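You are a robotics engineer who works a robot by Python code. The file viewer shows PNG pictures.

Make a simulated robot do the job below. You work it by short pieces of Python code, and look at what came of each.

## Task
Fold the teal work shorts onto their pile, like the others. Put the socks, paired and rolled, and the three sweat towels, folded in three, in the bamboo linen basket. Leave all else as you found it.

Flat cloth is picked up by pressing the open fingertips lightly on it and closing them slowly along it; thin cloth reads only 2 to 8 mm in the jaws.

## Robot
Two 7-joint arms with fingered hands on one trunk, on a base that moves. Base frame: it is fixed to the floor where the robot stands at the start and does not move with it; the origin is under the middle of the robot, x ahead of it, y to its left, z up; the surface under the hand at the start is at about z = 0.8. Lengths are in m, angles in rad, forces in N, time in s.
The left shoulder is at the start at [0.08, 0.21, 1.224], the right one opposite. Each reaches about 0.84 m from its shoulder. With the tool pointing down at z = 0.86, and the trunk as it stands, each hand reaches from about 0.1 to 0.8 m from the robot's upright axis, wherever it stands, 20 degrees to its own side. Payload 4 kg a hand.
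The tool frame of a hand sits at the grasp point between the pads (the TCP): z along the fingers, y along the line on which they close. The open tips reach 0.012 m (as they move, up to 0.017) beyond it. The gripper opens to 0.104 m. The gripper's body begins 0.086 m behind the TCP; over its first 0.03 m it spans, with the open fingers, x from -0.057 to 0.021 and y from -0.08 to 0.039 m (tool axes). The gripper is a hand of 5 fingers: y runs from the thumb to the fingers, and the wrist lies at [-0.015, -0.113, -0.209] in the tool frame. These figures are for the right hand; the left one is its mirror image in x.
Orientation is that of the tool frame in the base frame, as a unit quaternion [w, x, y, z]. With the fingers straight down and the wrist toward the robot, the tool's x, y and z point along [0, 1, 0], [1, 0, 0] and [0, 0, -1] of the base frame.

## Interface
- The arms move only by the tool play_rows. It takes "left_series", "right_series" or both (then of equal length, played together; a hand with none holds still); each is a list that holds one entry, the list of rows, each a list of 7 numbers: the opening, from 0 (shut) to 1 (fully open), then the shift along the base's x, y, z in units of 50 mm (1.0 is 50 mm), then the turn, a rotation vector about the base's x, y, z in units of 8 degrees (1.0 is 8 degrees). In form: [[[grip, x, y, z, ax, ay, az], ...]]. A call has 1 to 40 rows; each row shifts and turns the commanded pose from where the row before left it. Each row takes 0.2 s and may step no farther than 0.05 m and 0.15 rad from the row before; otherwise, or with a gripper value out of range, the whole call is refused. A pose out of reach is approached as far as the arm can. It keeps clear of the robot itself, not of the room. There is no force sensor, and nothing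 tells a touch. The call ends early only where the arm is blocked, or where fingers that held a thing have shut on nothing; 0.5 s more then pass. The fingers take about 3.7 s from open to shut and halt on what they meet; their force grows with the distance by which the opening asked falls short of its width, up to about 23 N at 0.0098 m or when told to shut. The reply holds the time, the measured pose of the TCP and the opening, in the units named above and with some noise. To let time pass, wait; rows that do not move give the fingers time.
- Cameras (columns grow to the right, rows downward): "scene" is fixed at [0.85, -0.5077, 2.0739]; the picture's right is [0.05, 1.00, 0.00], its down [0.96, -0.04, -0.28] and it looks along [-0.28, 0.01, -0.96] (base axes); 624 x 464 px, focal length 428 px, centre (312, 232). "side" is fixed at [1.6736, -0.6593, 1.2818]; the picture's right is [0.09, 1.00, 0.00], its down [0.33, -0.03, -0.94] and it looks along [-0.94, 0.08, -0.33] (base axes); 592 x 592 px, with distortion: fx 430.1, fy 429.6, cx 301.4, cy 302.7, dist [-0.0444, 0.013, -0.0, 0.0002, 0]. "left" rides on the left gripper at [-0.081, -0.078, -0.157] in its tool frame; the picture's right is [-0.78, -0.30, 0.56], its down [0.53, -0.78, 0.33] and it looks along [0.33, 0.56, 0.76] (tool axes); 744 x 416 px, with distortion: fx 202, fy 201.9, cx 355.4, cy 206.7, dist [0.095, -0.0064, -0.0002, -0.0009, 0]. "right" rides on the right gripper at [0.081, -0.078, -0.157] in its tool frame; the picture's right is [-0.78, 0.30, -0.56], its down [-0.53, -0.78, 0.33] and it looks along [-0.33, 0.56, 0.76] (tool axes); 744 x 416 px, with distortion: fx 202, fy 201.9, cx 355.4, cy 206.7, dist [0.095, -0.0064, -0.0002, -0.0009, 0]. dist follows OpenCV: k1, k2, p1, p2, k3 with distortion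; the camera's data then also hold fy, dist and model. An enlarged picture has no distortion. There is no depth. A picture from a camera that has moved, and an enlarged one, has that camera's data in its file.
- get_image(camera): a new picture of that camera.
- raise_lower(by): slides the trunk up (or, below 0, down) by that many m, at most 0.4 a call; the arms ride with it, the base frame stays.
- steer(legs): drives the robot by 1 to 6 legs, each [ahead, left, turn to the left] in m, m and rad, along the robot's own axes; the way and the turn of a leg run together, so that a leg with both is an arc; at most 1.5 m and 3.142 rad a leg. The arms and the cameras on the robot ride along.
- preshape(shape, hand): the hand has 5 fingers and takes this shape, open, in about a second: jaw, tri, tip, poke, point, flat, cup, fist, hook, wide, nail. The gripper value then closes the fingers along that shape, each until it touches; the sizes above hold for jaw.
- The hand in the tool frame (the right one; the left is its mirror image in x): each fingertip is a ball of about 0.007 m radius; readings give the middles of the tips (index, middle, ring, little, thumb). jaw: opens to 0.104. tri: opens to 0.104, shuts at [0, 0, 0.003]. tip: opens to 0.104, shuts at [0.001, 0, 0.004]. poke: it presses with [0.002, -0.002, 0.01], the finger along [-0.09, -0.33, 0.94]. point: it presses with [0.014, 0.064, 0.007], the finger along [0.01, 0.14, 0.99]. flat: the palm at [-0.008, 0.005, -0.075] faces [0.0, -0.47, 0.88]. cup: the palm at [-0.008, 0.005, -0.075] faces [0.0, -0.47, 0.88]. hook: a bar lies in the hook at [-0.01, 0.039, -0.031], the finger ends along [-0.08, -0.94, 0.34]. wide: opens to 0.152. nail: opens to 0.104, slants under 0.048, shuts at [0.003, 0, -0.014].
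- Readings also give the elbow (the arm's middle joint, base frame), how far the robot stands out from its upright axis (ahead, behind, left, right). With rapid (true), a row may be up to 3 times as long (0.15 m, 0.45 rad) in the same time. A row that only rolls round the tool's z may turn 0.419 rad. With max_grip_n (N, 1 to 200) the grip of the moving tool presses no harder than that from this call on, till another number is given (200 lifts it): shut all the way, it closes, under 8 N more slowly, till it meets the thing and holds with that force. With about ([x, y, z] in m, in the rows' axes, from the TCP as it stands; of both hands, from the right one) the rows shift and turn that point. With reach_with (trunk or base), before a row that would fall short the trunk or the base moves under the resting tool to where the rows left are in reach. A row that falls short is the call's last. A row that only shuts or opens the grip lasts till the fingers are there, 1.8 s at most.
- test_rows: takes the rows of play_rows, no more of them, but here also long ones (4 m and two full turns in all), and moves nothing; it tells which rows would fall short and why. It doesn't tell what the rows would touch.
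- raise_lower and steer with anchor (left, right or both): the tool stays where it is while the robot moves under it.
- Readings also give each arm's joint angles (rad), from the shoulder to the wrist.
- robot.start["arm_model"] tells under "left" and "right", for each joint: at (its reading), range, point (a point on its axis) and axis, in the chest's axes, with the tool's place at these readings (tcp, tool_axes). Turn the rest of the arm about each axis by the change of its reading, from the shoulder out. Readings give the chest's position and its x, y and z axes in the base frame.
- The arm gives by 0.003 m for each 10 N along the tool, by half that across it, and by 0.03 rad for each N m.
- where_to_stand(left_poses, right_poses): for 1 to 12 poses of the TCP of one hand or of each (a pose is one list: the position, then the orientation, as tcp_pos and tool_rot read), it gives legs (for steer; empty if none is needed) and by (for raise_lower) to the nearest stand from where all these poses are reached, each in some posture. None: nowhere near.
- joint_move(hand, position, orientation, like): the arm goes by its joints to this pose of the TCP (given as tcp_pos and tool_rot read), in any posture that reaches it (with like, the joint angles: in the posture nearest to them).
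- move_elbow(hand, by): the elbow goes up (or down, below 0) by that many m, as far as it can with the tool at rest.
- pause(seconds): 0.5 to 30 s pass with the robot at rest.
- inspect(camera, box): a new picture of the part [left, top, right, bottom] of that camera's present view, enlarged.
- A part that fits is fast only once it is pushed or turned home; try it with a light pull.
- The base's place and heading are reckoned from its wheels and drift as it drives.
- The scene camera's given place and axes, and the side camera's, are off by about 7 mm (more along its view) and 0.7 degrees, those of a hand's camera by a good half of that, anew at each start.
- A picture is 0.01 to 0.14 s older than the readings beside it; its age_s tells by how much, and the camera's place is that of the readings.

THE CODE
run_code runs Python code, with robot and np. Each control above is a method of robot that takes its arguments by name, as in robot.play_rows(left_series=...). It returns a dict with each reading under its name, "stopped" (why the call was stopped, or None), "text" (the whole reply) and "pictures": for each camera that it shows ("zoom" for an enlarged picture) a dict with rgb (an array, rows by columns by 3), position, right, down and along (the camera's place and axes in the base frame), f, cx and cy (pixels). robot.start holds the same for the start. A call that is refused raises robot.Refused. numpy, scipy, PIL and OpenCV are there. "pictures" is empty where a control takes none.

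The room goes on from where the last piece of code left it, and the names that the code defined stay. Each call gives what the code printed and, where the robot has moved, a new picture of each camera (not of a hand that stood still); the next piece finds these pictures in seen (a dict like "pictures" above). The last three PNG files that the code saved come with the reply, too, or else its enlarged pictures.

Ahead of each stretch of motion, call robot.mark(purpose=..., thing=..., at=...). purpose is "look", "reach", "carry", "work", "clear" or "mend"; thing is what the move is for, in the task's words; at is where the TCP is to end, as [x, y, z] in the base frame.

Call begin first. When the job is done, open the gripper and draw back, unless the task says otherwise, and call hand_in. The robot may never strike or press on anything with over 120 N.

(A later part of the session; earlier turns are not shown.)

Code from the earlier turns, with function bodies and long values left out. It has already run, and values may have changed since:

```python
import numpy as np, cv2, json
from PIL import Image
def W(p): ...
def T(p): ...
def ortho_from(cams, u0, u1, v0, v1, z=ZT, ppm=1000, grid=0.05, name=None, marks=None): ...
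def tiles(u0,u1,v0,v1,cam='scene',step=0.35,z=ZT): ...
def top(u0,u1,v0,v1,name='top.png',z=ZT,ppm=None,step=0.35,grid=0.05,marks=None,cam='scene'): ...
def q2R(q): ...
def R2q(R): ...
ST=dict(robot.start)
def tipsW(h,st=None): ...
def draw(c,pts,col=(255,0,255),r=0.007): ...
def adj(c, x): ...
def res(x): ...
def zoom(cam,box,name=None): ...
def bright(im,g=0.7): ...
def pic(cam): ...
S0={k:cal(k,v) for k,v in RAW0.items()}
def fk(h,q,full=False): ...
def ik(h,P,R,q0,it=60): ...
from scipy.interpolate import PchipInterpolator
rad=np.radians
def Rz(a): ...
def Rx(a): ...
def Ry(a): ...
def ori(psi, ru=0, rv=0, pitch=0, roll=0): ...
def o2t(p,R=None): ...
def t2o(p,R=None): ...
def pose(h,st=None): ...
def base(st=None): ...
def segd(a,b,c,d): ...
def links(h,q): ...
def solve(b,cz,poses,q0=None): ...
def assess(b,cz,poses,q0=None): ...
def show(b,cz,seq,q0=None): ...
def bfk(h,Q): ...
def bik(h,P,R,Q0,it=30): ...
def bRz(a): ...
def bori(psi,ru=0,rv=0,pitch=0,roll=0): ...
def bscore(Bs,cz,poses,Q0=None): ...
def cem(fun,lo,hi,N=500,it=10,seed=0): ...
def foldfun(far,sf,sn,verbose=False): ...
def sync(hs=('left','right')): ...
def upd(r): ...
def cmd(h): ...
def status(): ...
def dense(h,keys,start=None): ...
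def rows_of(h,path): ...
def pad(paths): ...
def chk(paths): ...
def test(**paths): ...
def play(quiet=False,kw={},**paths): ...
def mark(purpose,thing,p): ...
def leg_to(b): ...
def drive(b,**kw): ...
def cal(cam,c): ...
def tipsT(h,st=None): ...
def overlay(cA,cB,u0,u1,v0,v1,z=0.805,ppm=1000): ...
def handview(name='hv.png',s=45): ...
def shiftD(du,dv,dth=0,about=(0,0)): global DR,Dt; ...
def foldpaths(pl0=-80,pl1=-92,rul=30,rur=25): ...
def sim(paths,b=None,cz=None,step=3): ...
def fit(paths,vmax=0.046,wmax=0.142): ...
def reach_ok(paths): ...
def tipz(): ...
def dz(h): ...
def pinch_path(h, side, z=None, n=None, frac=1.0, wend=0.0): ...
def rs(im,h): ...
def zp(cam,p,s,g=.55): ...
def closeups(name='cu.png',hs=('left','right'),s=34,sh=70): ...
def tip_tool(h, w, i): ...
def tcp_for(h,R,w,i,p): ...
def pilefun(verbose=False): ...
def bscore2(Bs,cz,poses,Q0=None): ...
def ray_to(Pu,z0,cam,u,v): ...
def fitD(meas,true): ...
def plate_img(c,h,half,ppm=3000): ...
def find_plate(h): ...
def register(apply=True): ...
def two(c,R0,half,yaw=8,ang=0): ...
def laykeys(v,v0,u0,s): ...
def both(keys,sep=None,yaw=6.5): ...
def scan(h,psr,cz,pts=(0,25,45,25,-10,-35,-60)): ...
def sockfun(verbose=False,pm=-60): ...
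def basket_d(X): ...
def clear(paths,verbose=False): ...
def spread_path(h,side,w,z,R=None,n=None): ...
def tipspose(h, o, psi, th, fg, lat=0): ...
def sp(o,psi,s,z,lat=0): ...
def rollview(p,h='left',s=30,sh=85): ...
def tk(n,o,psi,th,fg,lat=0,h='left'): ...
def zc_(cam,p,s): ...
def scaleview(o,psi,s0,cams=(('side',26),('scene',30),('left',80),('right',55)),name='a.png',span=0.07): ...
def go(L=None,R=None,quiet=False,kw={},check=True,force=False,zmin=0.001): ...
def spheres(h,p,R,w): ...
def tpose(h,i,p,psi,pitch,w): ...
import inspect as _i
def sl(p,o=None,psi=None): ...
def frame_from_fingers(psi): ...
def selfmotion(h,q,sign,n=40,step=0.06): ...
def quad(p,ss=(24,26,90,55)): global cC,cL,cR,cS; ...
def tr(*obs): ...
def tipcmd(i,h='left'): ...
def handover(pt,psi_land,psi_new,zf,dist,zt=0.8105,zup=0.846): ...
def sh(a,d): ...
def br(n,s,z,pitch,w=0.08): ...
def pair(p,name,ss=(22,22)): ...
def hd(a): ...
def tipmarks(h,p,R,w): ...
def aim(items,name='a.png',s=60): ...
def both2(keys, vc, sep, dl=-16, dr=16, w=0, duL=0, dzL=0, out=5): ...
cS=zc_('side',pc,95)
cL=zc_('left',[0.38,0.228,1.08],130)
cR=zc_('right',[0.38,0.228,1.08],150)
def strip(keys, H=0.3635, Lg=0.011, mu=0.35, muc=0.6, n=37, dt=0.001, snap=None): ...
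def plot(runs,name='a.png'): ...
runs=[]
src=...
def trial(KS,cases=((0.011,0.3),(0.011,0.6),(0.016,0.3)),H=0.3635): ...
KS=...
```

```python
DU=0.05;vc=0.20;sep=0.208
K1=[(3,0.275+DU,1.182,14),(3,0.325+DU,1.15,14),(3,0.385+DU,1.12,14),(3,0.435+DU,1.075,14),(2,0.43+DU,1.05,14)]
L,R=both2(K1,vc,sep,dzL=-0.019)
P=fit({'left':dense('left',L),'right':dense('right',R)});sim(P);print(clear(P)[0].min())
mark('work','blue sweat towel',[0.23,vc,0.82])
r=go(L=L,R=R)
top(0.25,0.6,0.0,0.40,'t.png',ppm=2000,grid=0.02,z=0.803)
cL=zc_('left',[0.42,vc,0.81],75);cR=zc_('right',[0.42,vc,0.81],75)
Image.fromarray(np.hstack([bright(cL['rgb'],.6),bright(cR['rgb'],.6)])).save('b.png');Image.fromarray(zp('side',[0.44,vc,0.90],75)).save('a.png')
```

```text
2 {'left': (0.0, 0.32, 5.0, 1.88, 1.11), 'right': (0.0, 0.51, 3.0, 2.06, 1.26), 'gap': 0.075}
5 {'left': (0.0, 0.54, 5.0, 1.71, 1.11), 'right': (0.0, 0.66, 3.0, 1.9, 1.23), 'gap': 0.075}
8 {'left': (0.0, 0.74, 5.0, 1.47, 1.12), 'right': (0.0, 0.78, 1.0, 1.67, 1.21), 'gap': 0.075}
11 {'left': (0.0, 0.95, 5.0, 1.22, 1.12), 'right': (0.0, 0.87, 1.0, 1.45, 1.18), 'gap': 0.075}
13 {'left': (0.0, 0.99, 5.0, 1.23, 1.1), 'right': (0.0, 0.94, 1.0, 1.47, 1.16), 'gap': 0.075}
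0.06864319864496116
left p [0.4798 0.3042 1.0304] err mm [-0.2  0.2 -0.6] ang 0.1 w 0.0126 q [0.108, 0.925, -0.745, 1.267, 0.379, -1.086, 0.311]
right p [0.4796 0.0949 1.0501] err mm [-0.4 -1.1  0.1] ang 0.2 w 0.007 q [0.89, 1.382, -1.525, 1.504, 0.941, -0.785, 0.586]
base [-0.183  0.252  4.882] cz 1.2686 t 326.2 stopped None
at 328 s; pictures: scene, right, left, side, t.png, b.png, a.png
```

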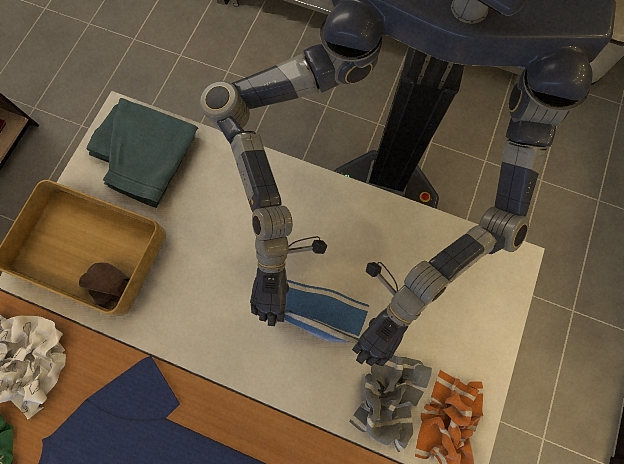

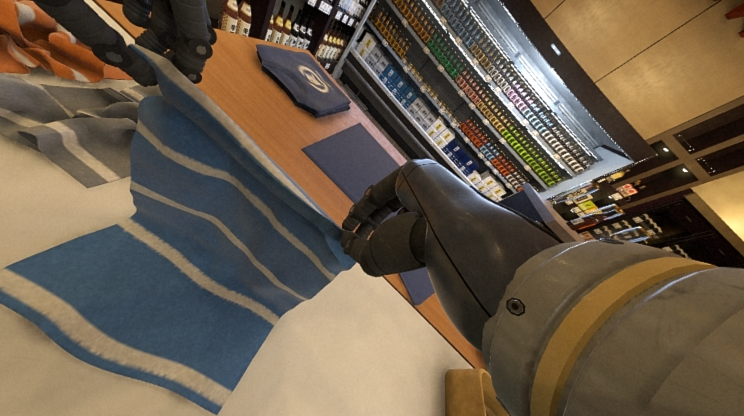

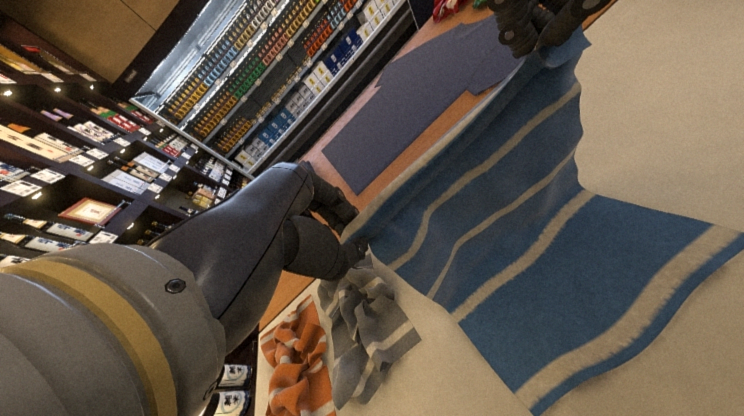

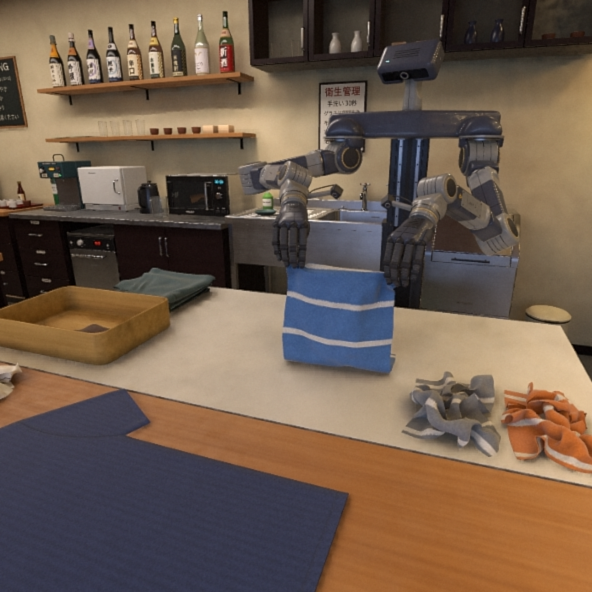

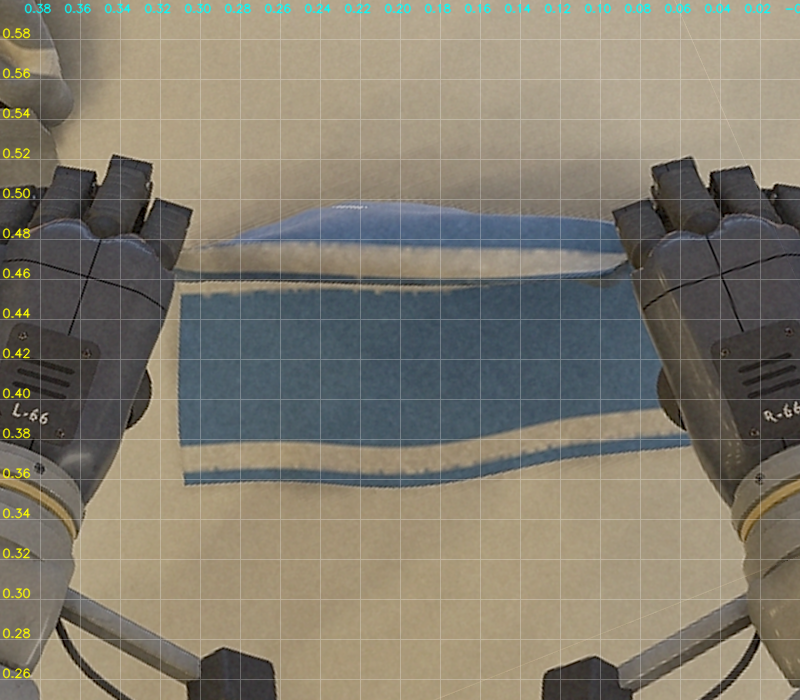

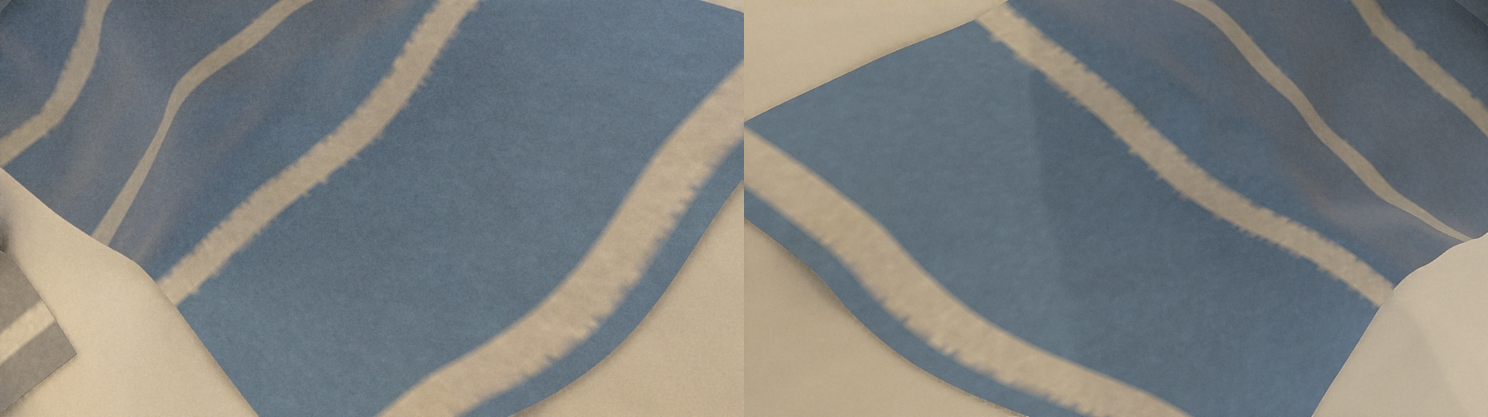

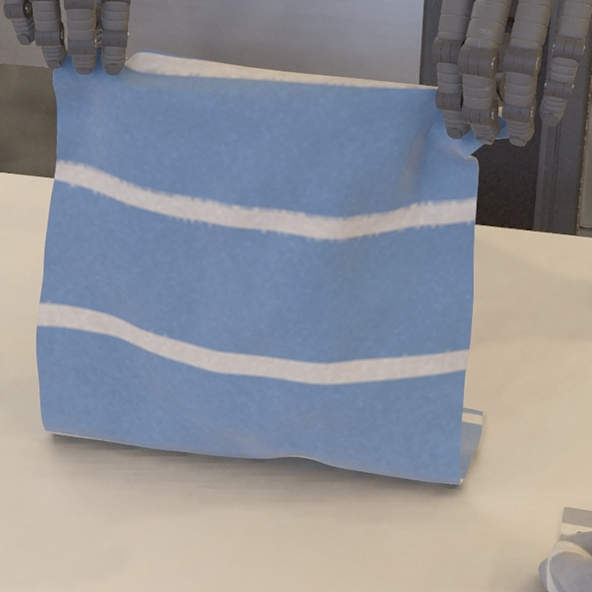

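```python
def lay2(keys,vc,sep,offs,**kw):
    L,R=both2(keys,vc,sep,**kw)
    return [(n,np.array(p)+[o[0],0,o[1]],Rm,w) for (n,p,Rm,w),o in zip(L,offs)],R
K2=[(3,0.433,1.012,14),(3,0.385,0.958,14),(3,0.328,0.893,14),(3,0.286,0.843,14),(3,0.268,0.818,12)]
L,R=lay2(K2,0.194,0.208,[(0,-0.019),(0.002,-0.018),(0.006,-0.015),(0.010,-0.008),(0.013,0.001)])
r=go(L=L,R=R,zmin=-0.002)
top(0.18,0.56,0.0,0.40,'t.png',ppm=2200,grid=0.02,z=0.805)
Image.fromarray(zp('side',[0.38,vc,0.82],62)).save('a.png')
```

```text
left p [0.2798 0.2986 0.8184] err mm [-1.2  0.6 -0.6] ang 0.2 w 0.0126 q [0.45, -0.026, -0.916, 1.613, -0.101, -0.728, 0.133]
right p [0.2676 0.0895 0.818 ] err mm [-0.4 -0.5  0. ] ang 0.3 w 0.007 q [1.667, 0.77, -2.272, 1.799, 0.016, -0.522, 0.784]
base [-0.183  0.252  4.882] cz 1.2694 t 330.9 stopped None
at 331 s; pictures: scene, right, left, side, t.png, a.png
```

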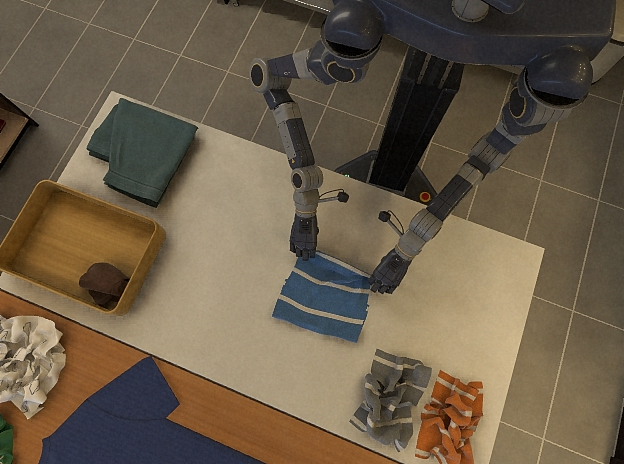

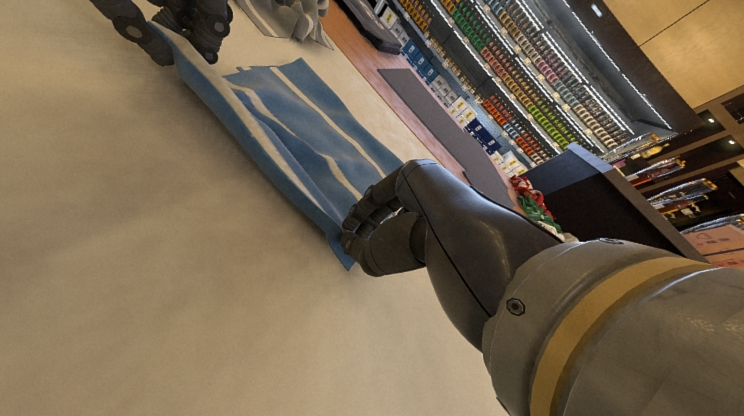

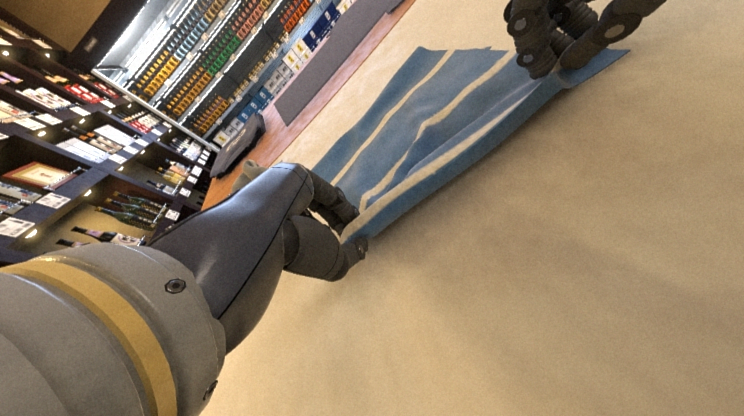

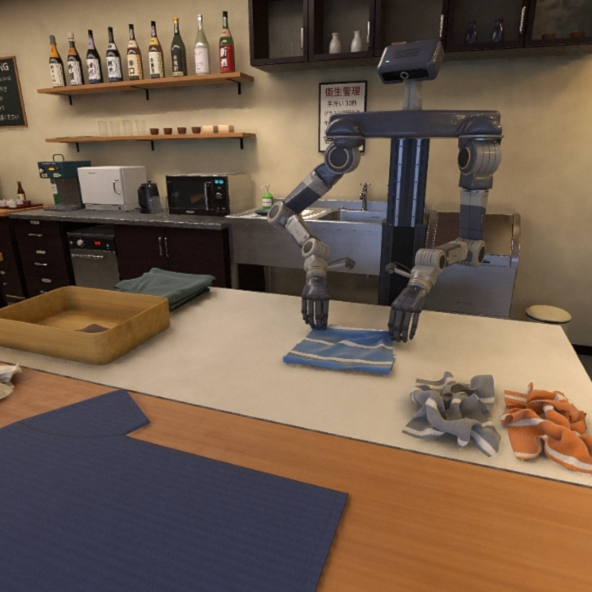

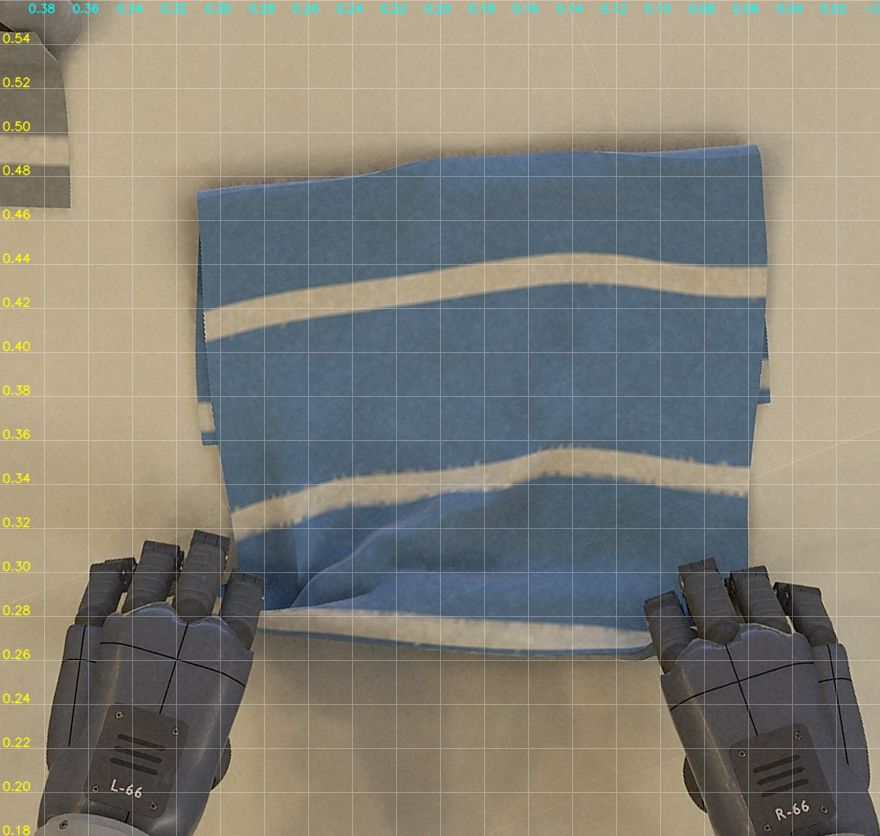

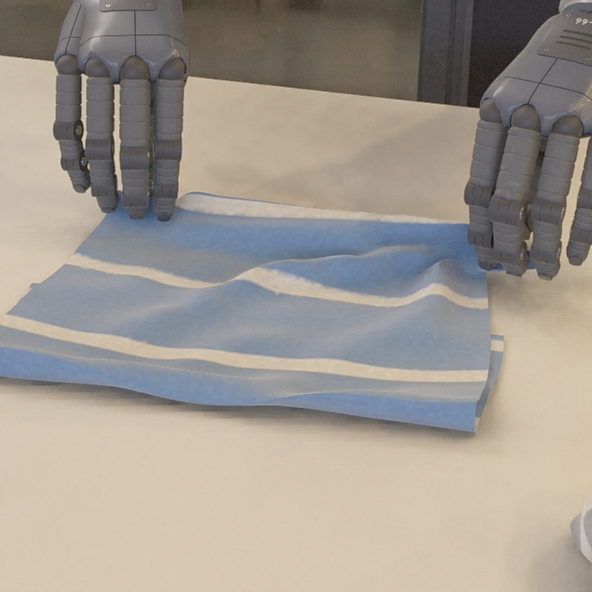

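```python
def rel(h,w1,back=0.5,dz=0.0):
    p,R=cmd(h);y=R[:,1].copy();y[2]=0;return p-back*y*(w1-0.008)+[0,0,dz]
def ridge(pl,pr,dyaw=10,out=1.5,pitch=2.2):
    pl=np.array(pl,float);pr=np.array(pr,float);d=pl-pr;ps=np.degrees(np.arctan2(-d[0],d[1]))
    return Rz(rad(ps))@ori(-dyaw,ru=-out,pitch=pitch),Rz(rad(ps))@ori(dyaw,ru=out,pitch=pitch),ps
gl,gr=np.array([0.346,0.275,0.812]),np.array([0.363,0.087,0.812]);RL,RR,ps=ridge(gl,gr);print(ps)
L=[(5,rel('left',0.036,dz=0.002),None,0.036),(2,rel('left',0.036,dz=0.045),None,0.045),(4,gl+[-0.01,0,0.05],RL,0.066)]
R=[(5,rel('right',0.036,dz=0.002),None,0.036),(2,rel('right',0.036,dz=0.045),None,0.045),(4,gr+[-0.01,0,0.05],RR,0.066)]
mark('reach','blue sweat towel',(gl+gr)/2)
r=go(L=L,R=R,zmin=-0.002)
top(0.14,0.52,0.0,0.38,'t.png',ppm=2200,grid=0.02,z=0.805)
aim([('left',gl,RL,0.066),('right',gr,RR,0.066)],s=100)
```

```text
5.16694891966776
left p [0.3371 0.2757 0.8613] err mm [ 1.1  0.7 -0.7] ang 0.1 w 0.0657 q [0.103, 0.478, -0.916, 1.447, -0.033, -1.178, 0.71]
right p [0.3532 0.086  0.8605] err mm [ 0.2 -1.  -1.5] ang 0.1 w 0.065 q [1.094, 1.066, -1.897, 1.637, 0.571, -0.744, 0.775]
base [-0.183  0.252  4.882] cz 1.2691 t 334.3 stopped None
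at 334 s; pictures: scene, right, left, side, t.png, a.png
```

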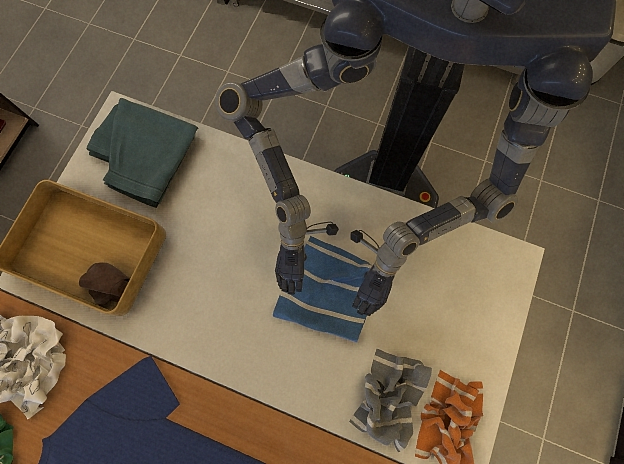

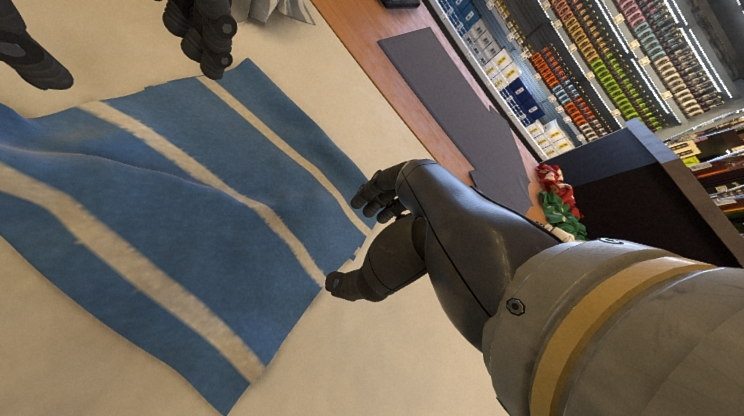

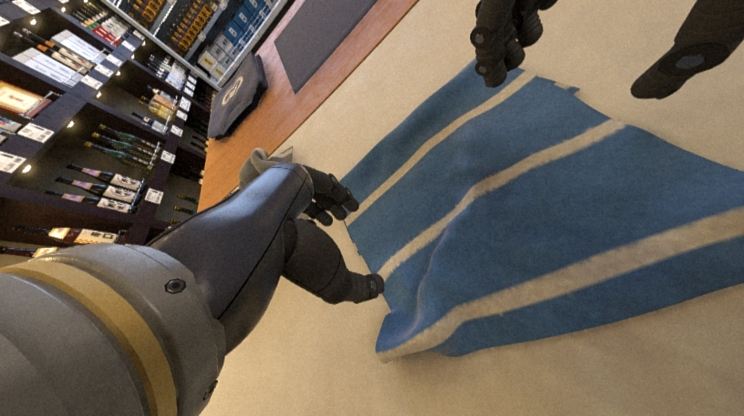

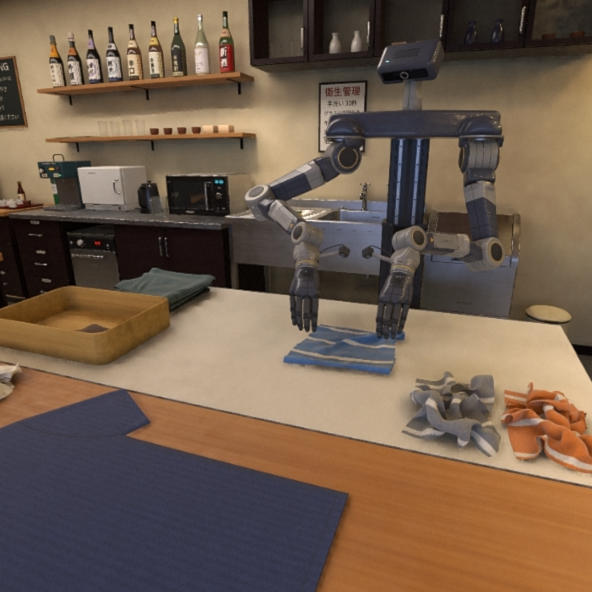

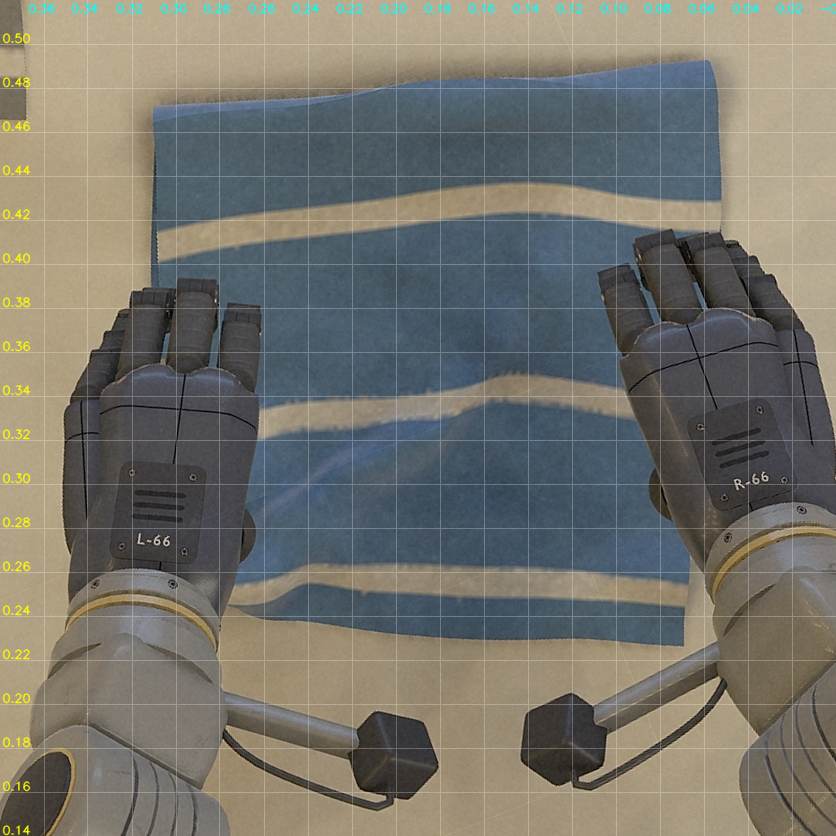

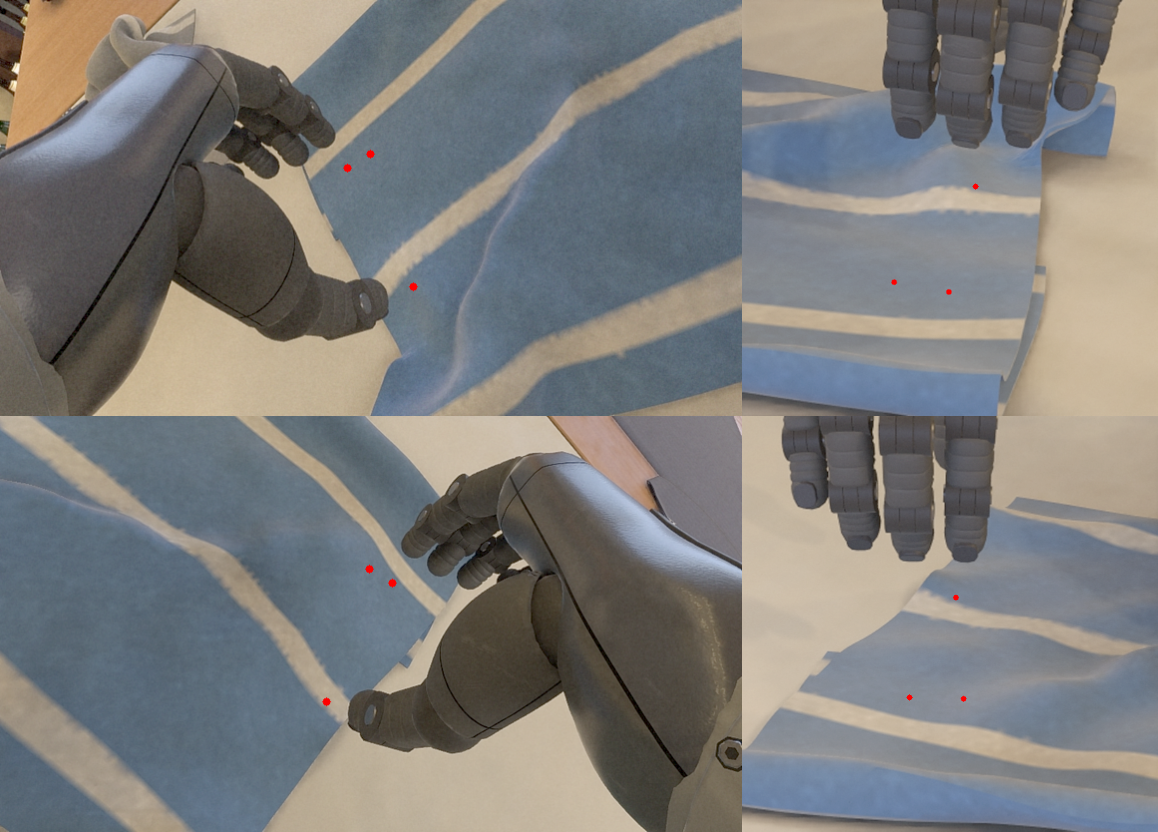

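```python
gl[2]=gr[2]=0.8118
r=go(L=[(2,gl+[0,0,0.012],RL,0.066),(2,gl,RL,0.066)],R=[(2,gr+[0,0,0.012],RR,0.066),(2,gr,RR,0.066)],zmin=-0.003)
print(tipsT('left')[:,2].round(4),tipsT('right')[:,2].round(4))
mark('work','blue sweat towel',[0.39,0.18,0.87])
play(left=pinch_path('left',1),right=pinch_path('right',1),kw=dict(max_grip_n=12))
l,r_=cmd('left')[0],cmd('right')[0]
r=go(L=[(3,l+[0,0.002,0.05],None,0)],R=[(3,r_+[0,-0.002,0.05],None,0)],zmin=-0.003)
closeups(s=44,sh=100)
```

```text
left p [0.3466 0.2755 0.8139] err mm [0.6 0.5 2.1] ang 0.2 w 0.0655 q [0.093, 0.475, -0.939, 1.286, -0.049, -1.021, 0.752]
right p [0.3627 0.0865 0.8134] err mm [-0.3 -0.5  1.6] ang 0.1 w 0.065 q [1.051, 0.977, -1.915, 1.477, 0.518, -0.642, 0.752]
base [-0.183  0.252  4.882] cz 1.269 t 335.5 stopped None
[0.812  0.8105 0.8151 0.8251 0.8088] [0.8111 0.8101 0.8136 0.8263 0.8089]
left p [0.3769 0.2738 0.8129] err mm [1.  1.3 1.1] ang 0.3 w 0.0118 q [0.033, 0.565, -0.909, 1.162, 0.003, -0.972, 0.757]
right p [0.3915 0.0952 0.8121] err mm [-0.4  0.4  0.3] ang 0.1 w 0.0126 q [0.935, 1.002, -1.868, 1.368, 0.583, -0.613, 0.742]
base [-0.183  0.252  4.882] cz 1.2686 t 339.9 stopped None
left p [0.3756 0.2751 0.8614] err mm [-0.3  0.6 -0.4] ang 0.1 w 0.0078 q [0.052, 0.595, -0.89, 1.297, 0.044, -1.121, 0.71]
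right p [0.3906 0.0924 0.8619] err mm [-1.3 -0.4  0.1] ang 0.0 w 0.0112 q [0.969, 1.103, -1.841, 1.501, 0.661, -0.709, 0.745]
base [-0.183  0.252  4.882] cz 1.2695 t 341.7 stopped None
at 342 s; pictures: scene, right, left, side, cu.png
```

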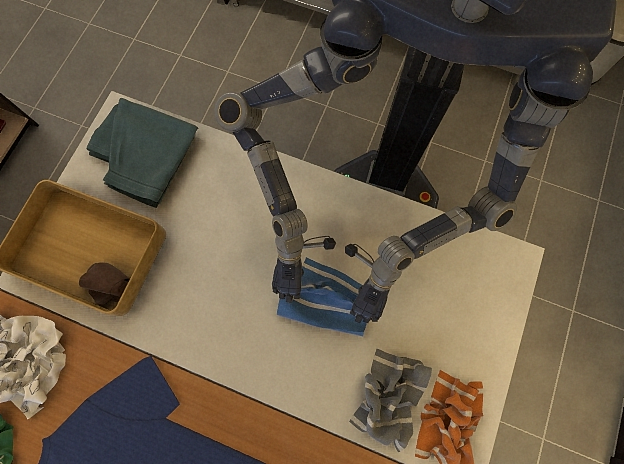

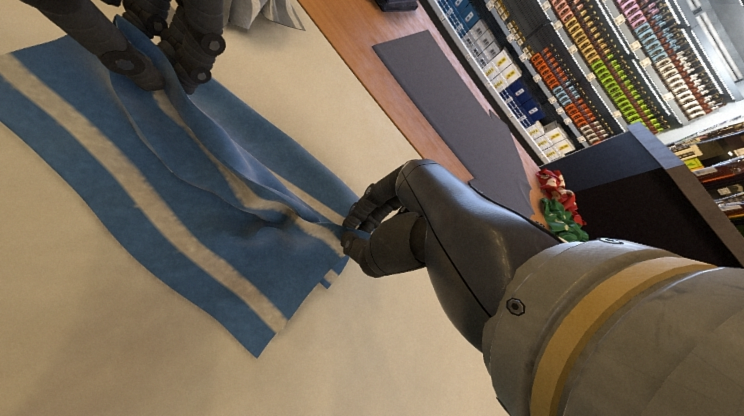

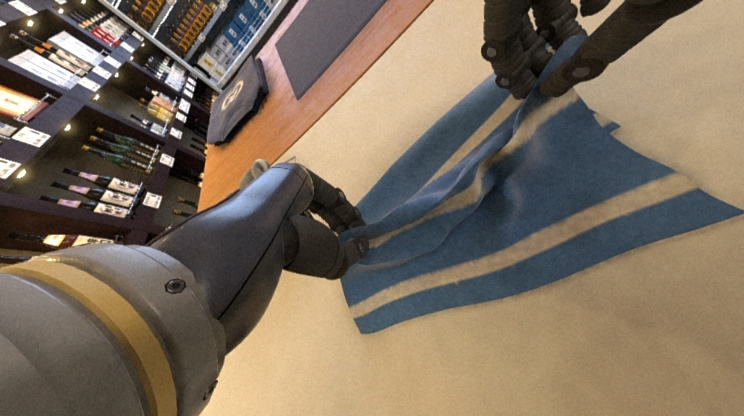

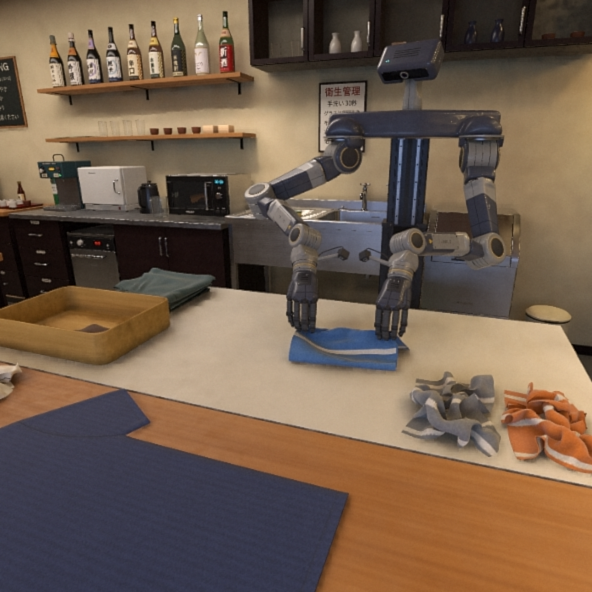

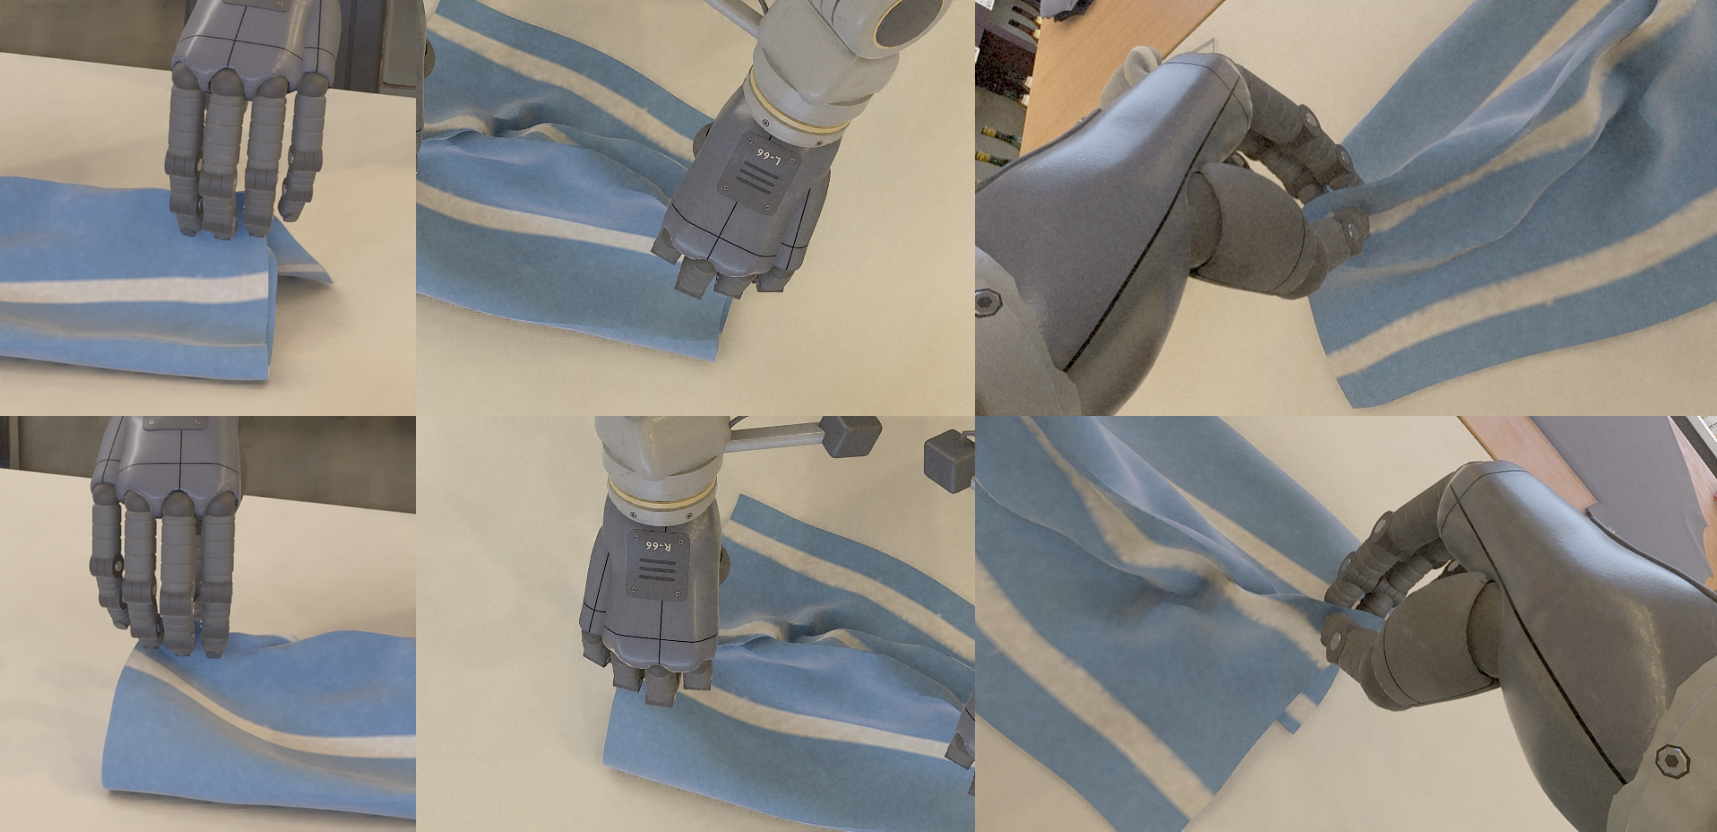

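```python
top(0.24,0.52,0.0,0.38,'t.png',ppm=2400,grid=0.02,z=0.805)
cL=zc_('left',[0.385,0.065,0.82],42);cR=zc_('right',[0.38,0.06,0.82],40)
Image.fromarray(np.hstack([bright(cL['rgb'],.6),bright(cR['rgb'],.6)])).save('b.png')
Image.fromarray(np.hstack([zp('side',[0.42,0.07,0.825],24),zp('side',[0.40,0.30,0.825],24)])).save('a.png')
```

```text
at 342 s; pictures: t.png, b.png, a.png
```

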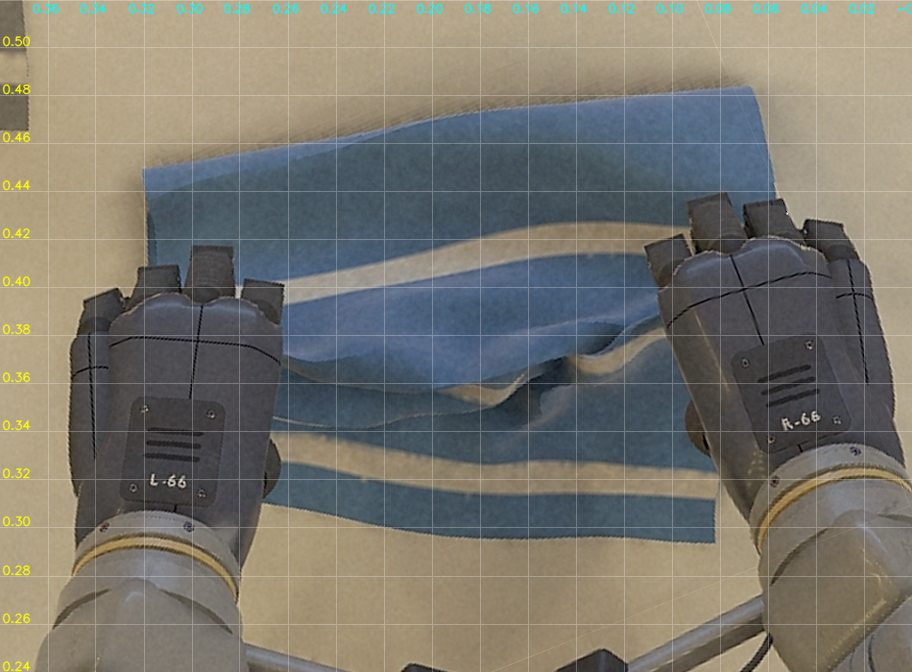

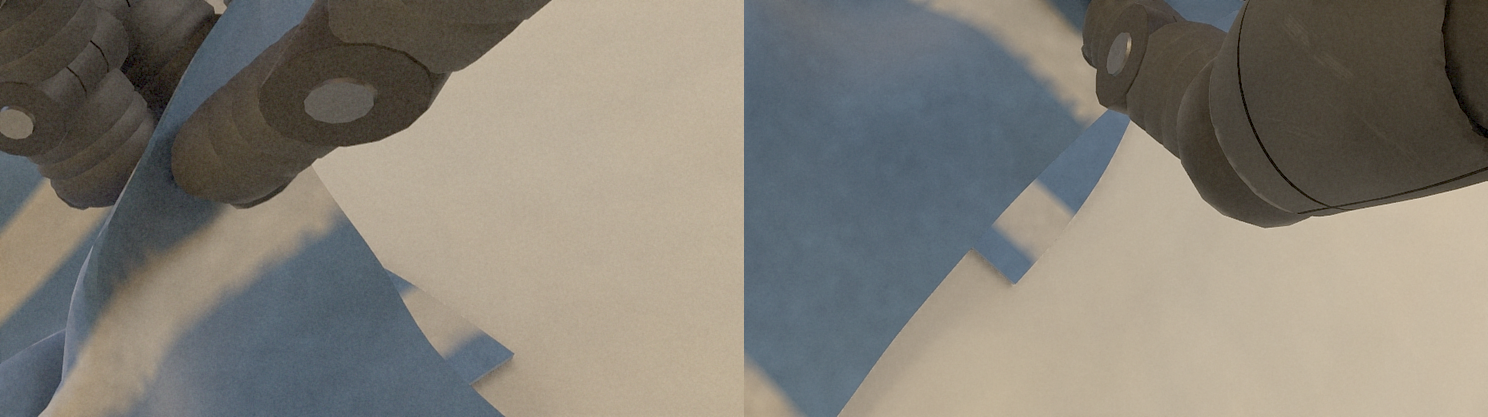

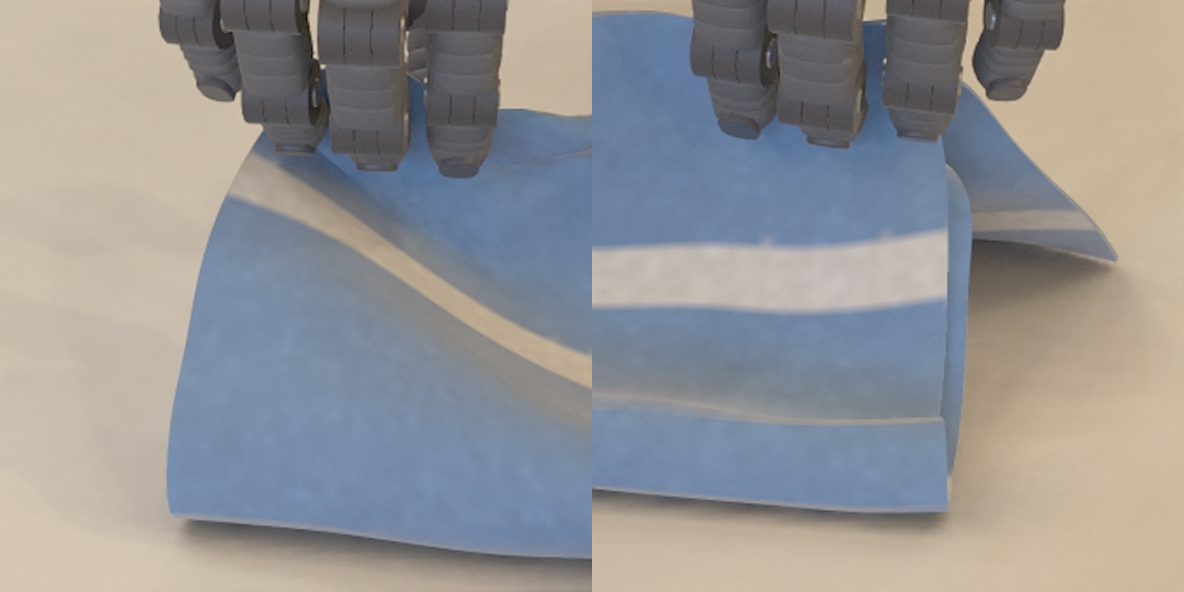

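```python
print({k:v for k,v in ST.items() if 'out' in k or 'stand' in k or 'base' in k})
l,r_=cmd('left')[0],cmd('right')[0];sepb=np.linalg.norm(l-r_)+0.004;print(sepb)
mark('carry','blue sweat towel',[0.40,0.185,1.15])
L,R=both2([(4,0.39,0.99,8),(4,0.40,1.15,14)],0.185,sepb,dl=-11,dr=11,out=3)
r=go(L=L,R=R)
cS=zc_('side',[0.40,0.185,1.04],70);cL=zc_('left',[0.40,0.185,1.06],150);cR=zc_('right',[0.40,0.185,1.06],150)
Image.fromarray(cS['rgb']).save('a.png');Image.fromarray(np.vstack([bright(cL['rgb'],.6),bright(cR['rgb'],.6)])).save('b.png')
```

```text
{'stands out': [0.61, 0.27, 0.3, 0.52], "left joints allow a turn about the tool's z of": [1.92, -1.745], "right joints allow a turn about the tool's z of": [2.967, -0.349]}
0.1864038031190158
left p [0.399  0.2783 1.1503] err mm [-1.   0.1  0.3] ang 0.3 w 0.0077 q [0.033, 1.096, -0.723, 1.587, 0.337, -1.588, 0.555]
right p [0.3984 0.091  1.1502] err mm [-1.6 -0.8  0.2] ang 0.3 w 0.0112 q [1.023, 1.578, -1.346, 1.852, 1.028, -1.115, 0.81]
base [-0.183  0.252  4.882] cz 1.266 t 343.9 stopped None
at 346 s; pictures: scene, right, left, side, a.png, b.png
```

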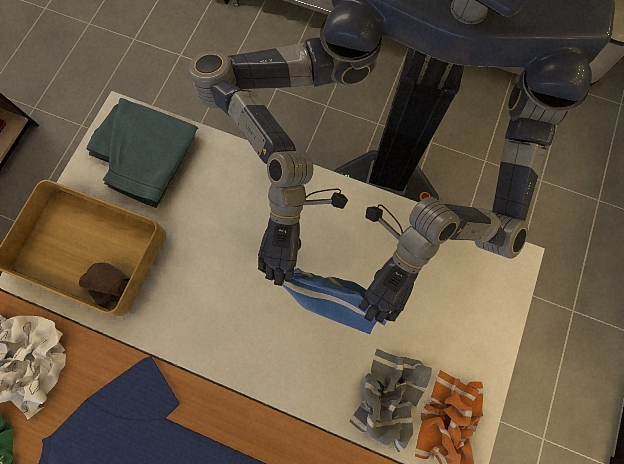

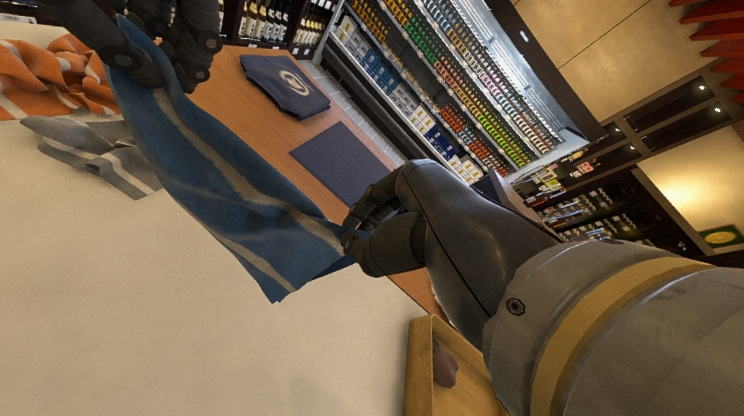

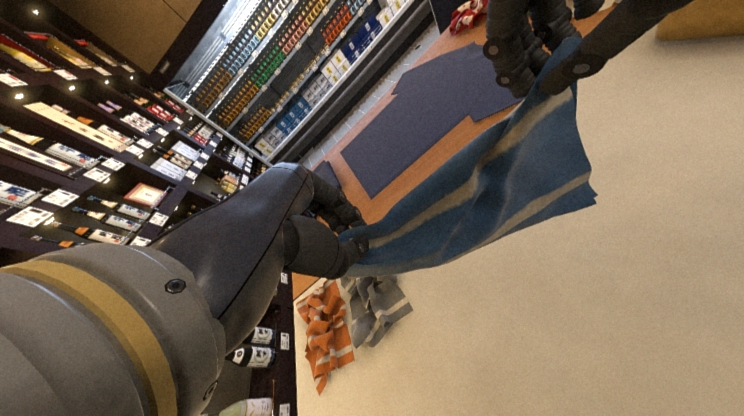

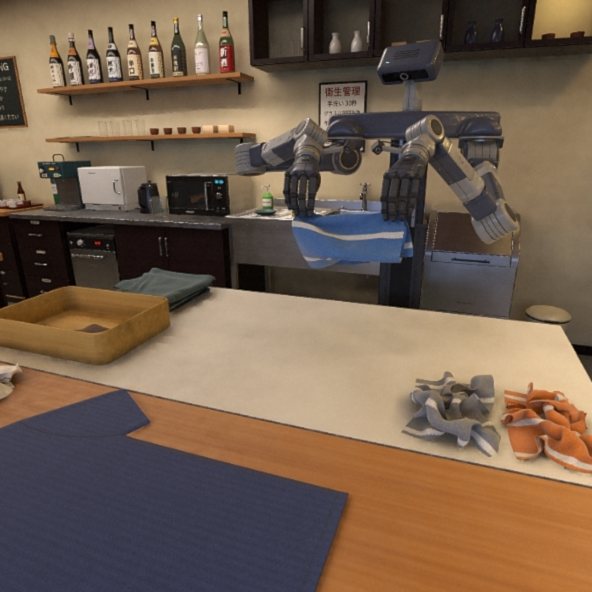

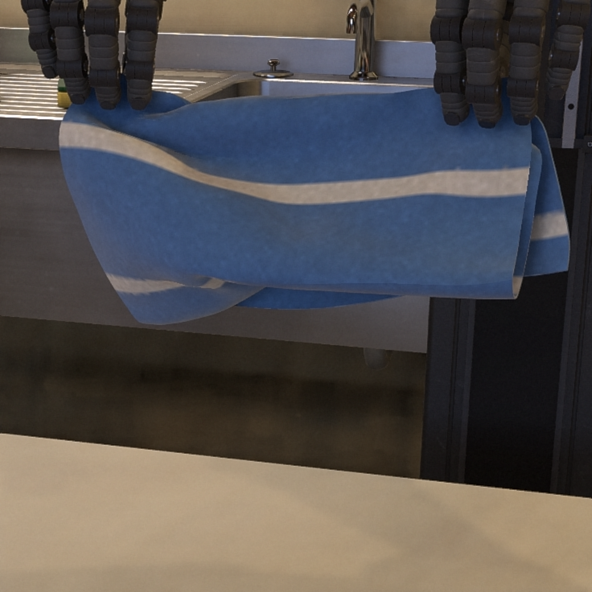

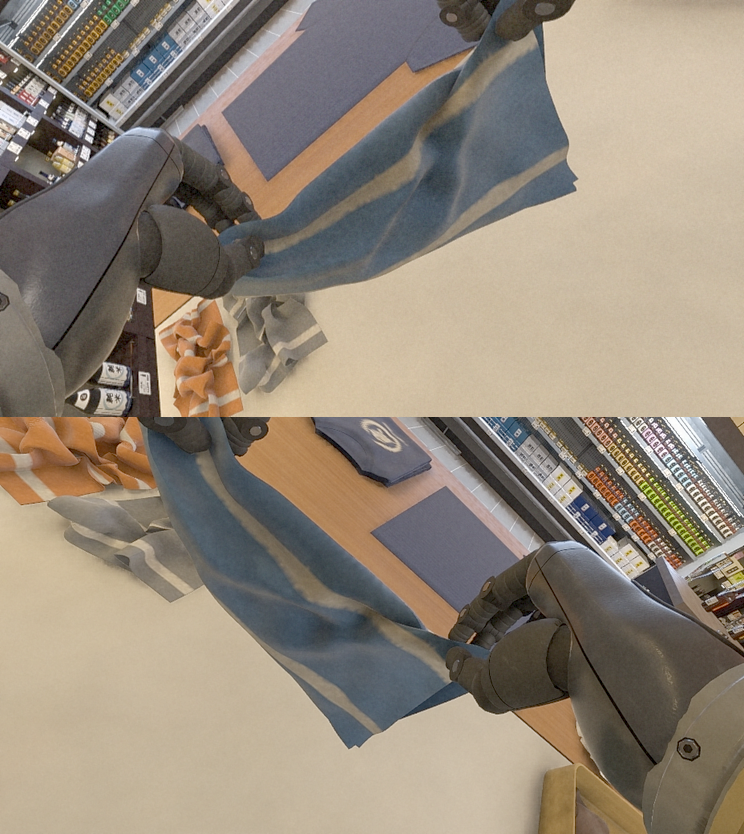

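```python
print(T(np.array(S0['side']['position'])),T(np.array(S0['scene']['position'])))
cS=zc_('side',[0.40,0.10,1.08],36);cC=zc_('scene',[0.40,0.13,1.09],50);cL=zc_('left',[0.40,0.09,1.06],55);cR=zc_('right',[0.40,0.09,1.07],70)
Image.fromarray(np.hstack([bright(cS['rgb'],.5),np.pad(bright(cC['rgb'],.5),((0,128),(0,0),(0,0)))])).save('a.png');Image.fromarray(np.hstack([bright(cL['rgb'],.5),bright(cR['rgb'],.5)])).save('b.png')
```

```text
[1.3598 0.4092 1.2827] [0.5473 0.2022 2.0676]
at 346 s; pictures: a.png, b.png
```

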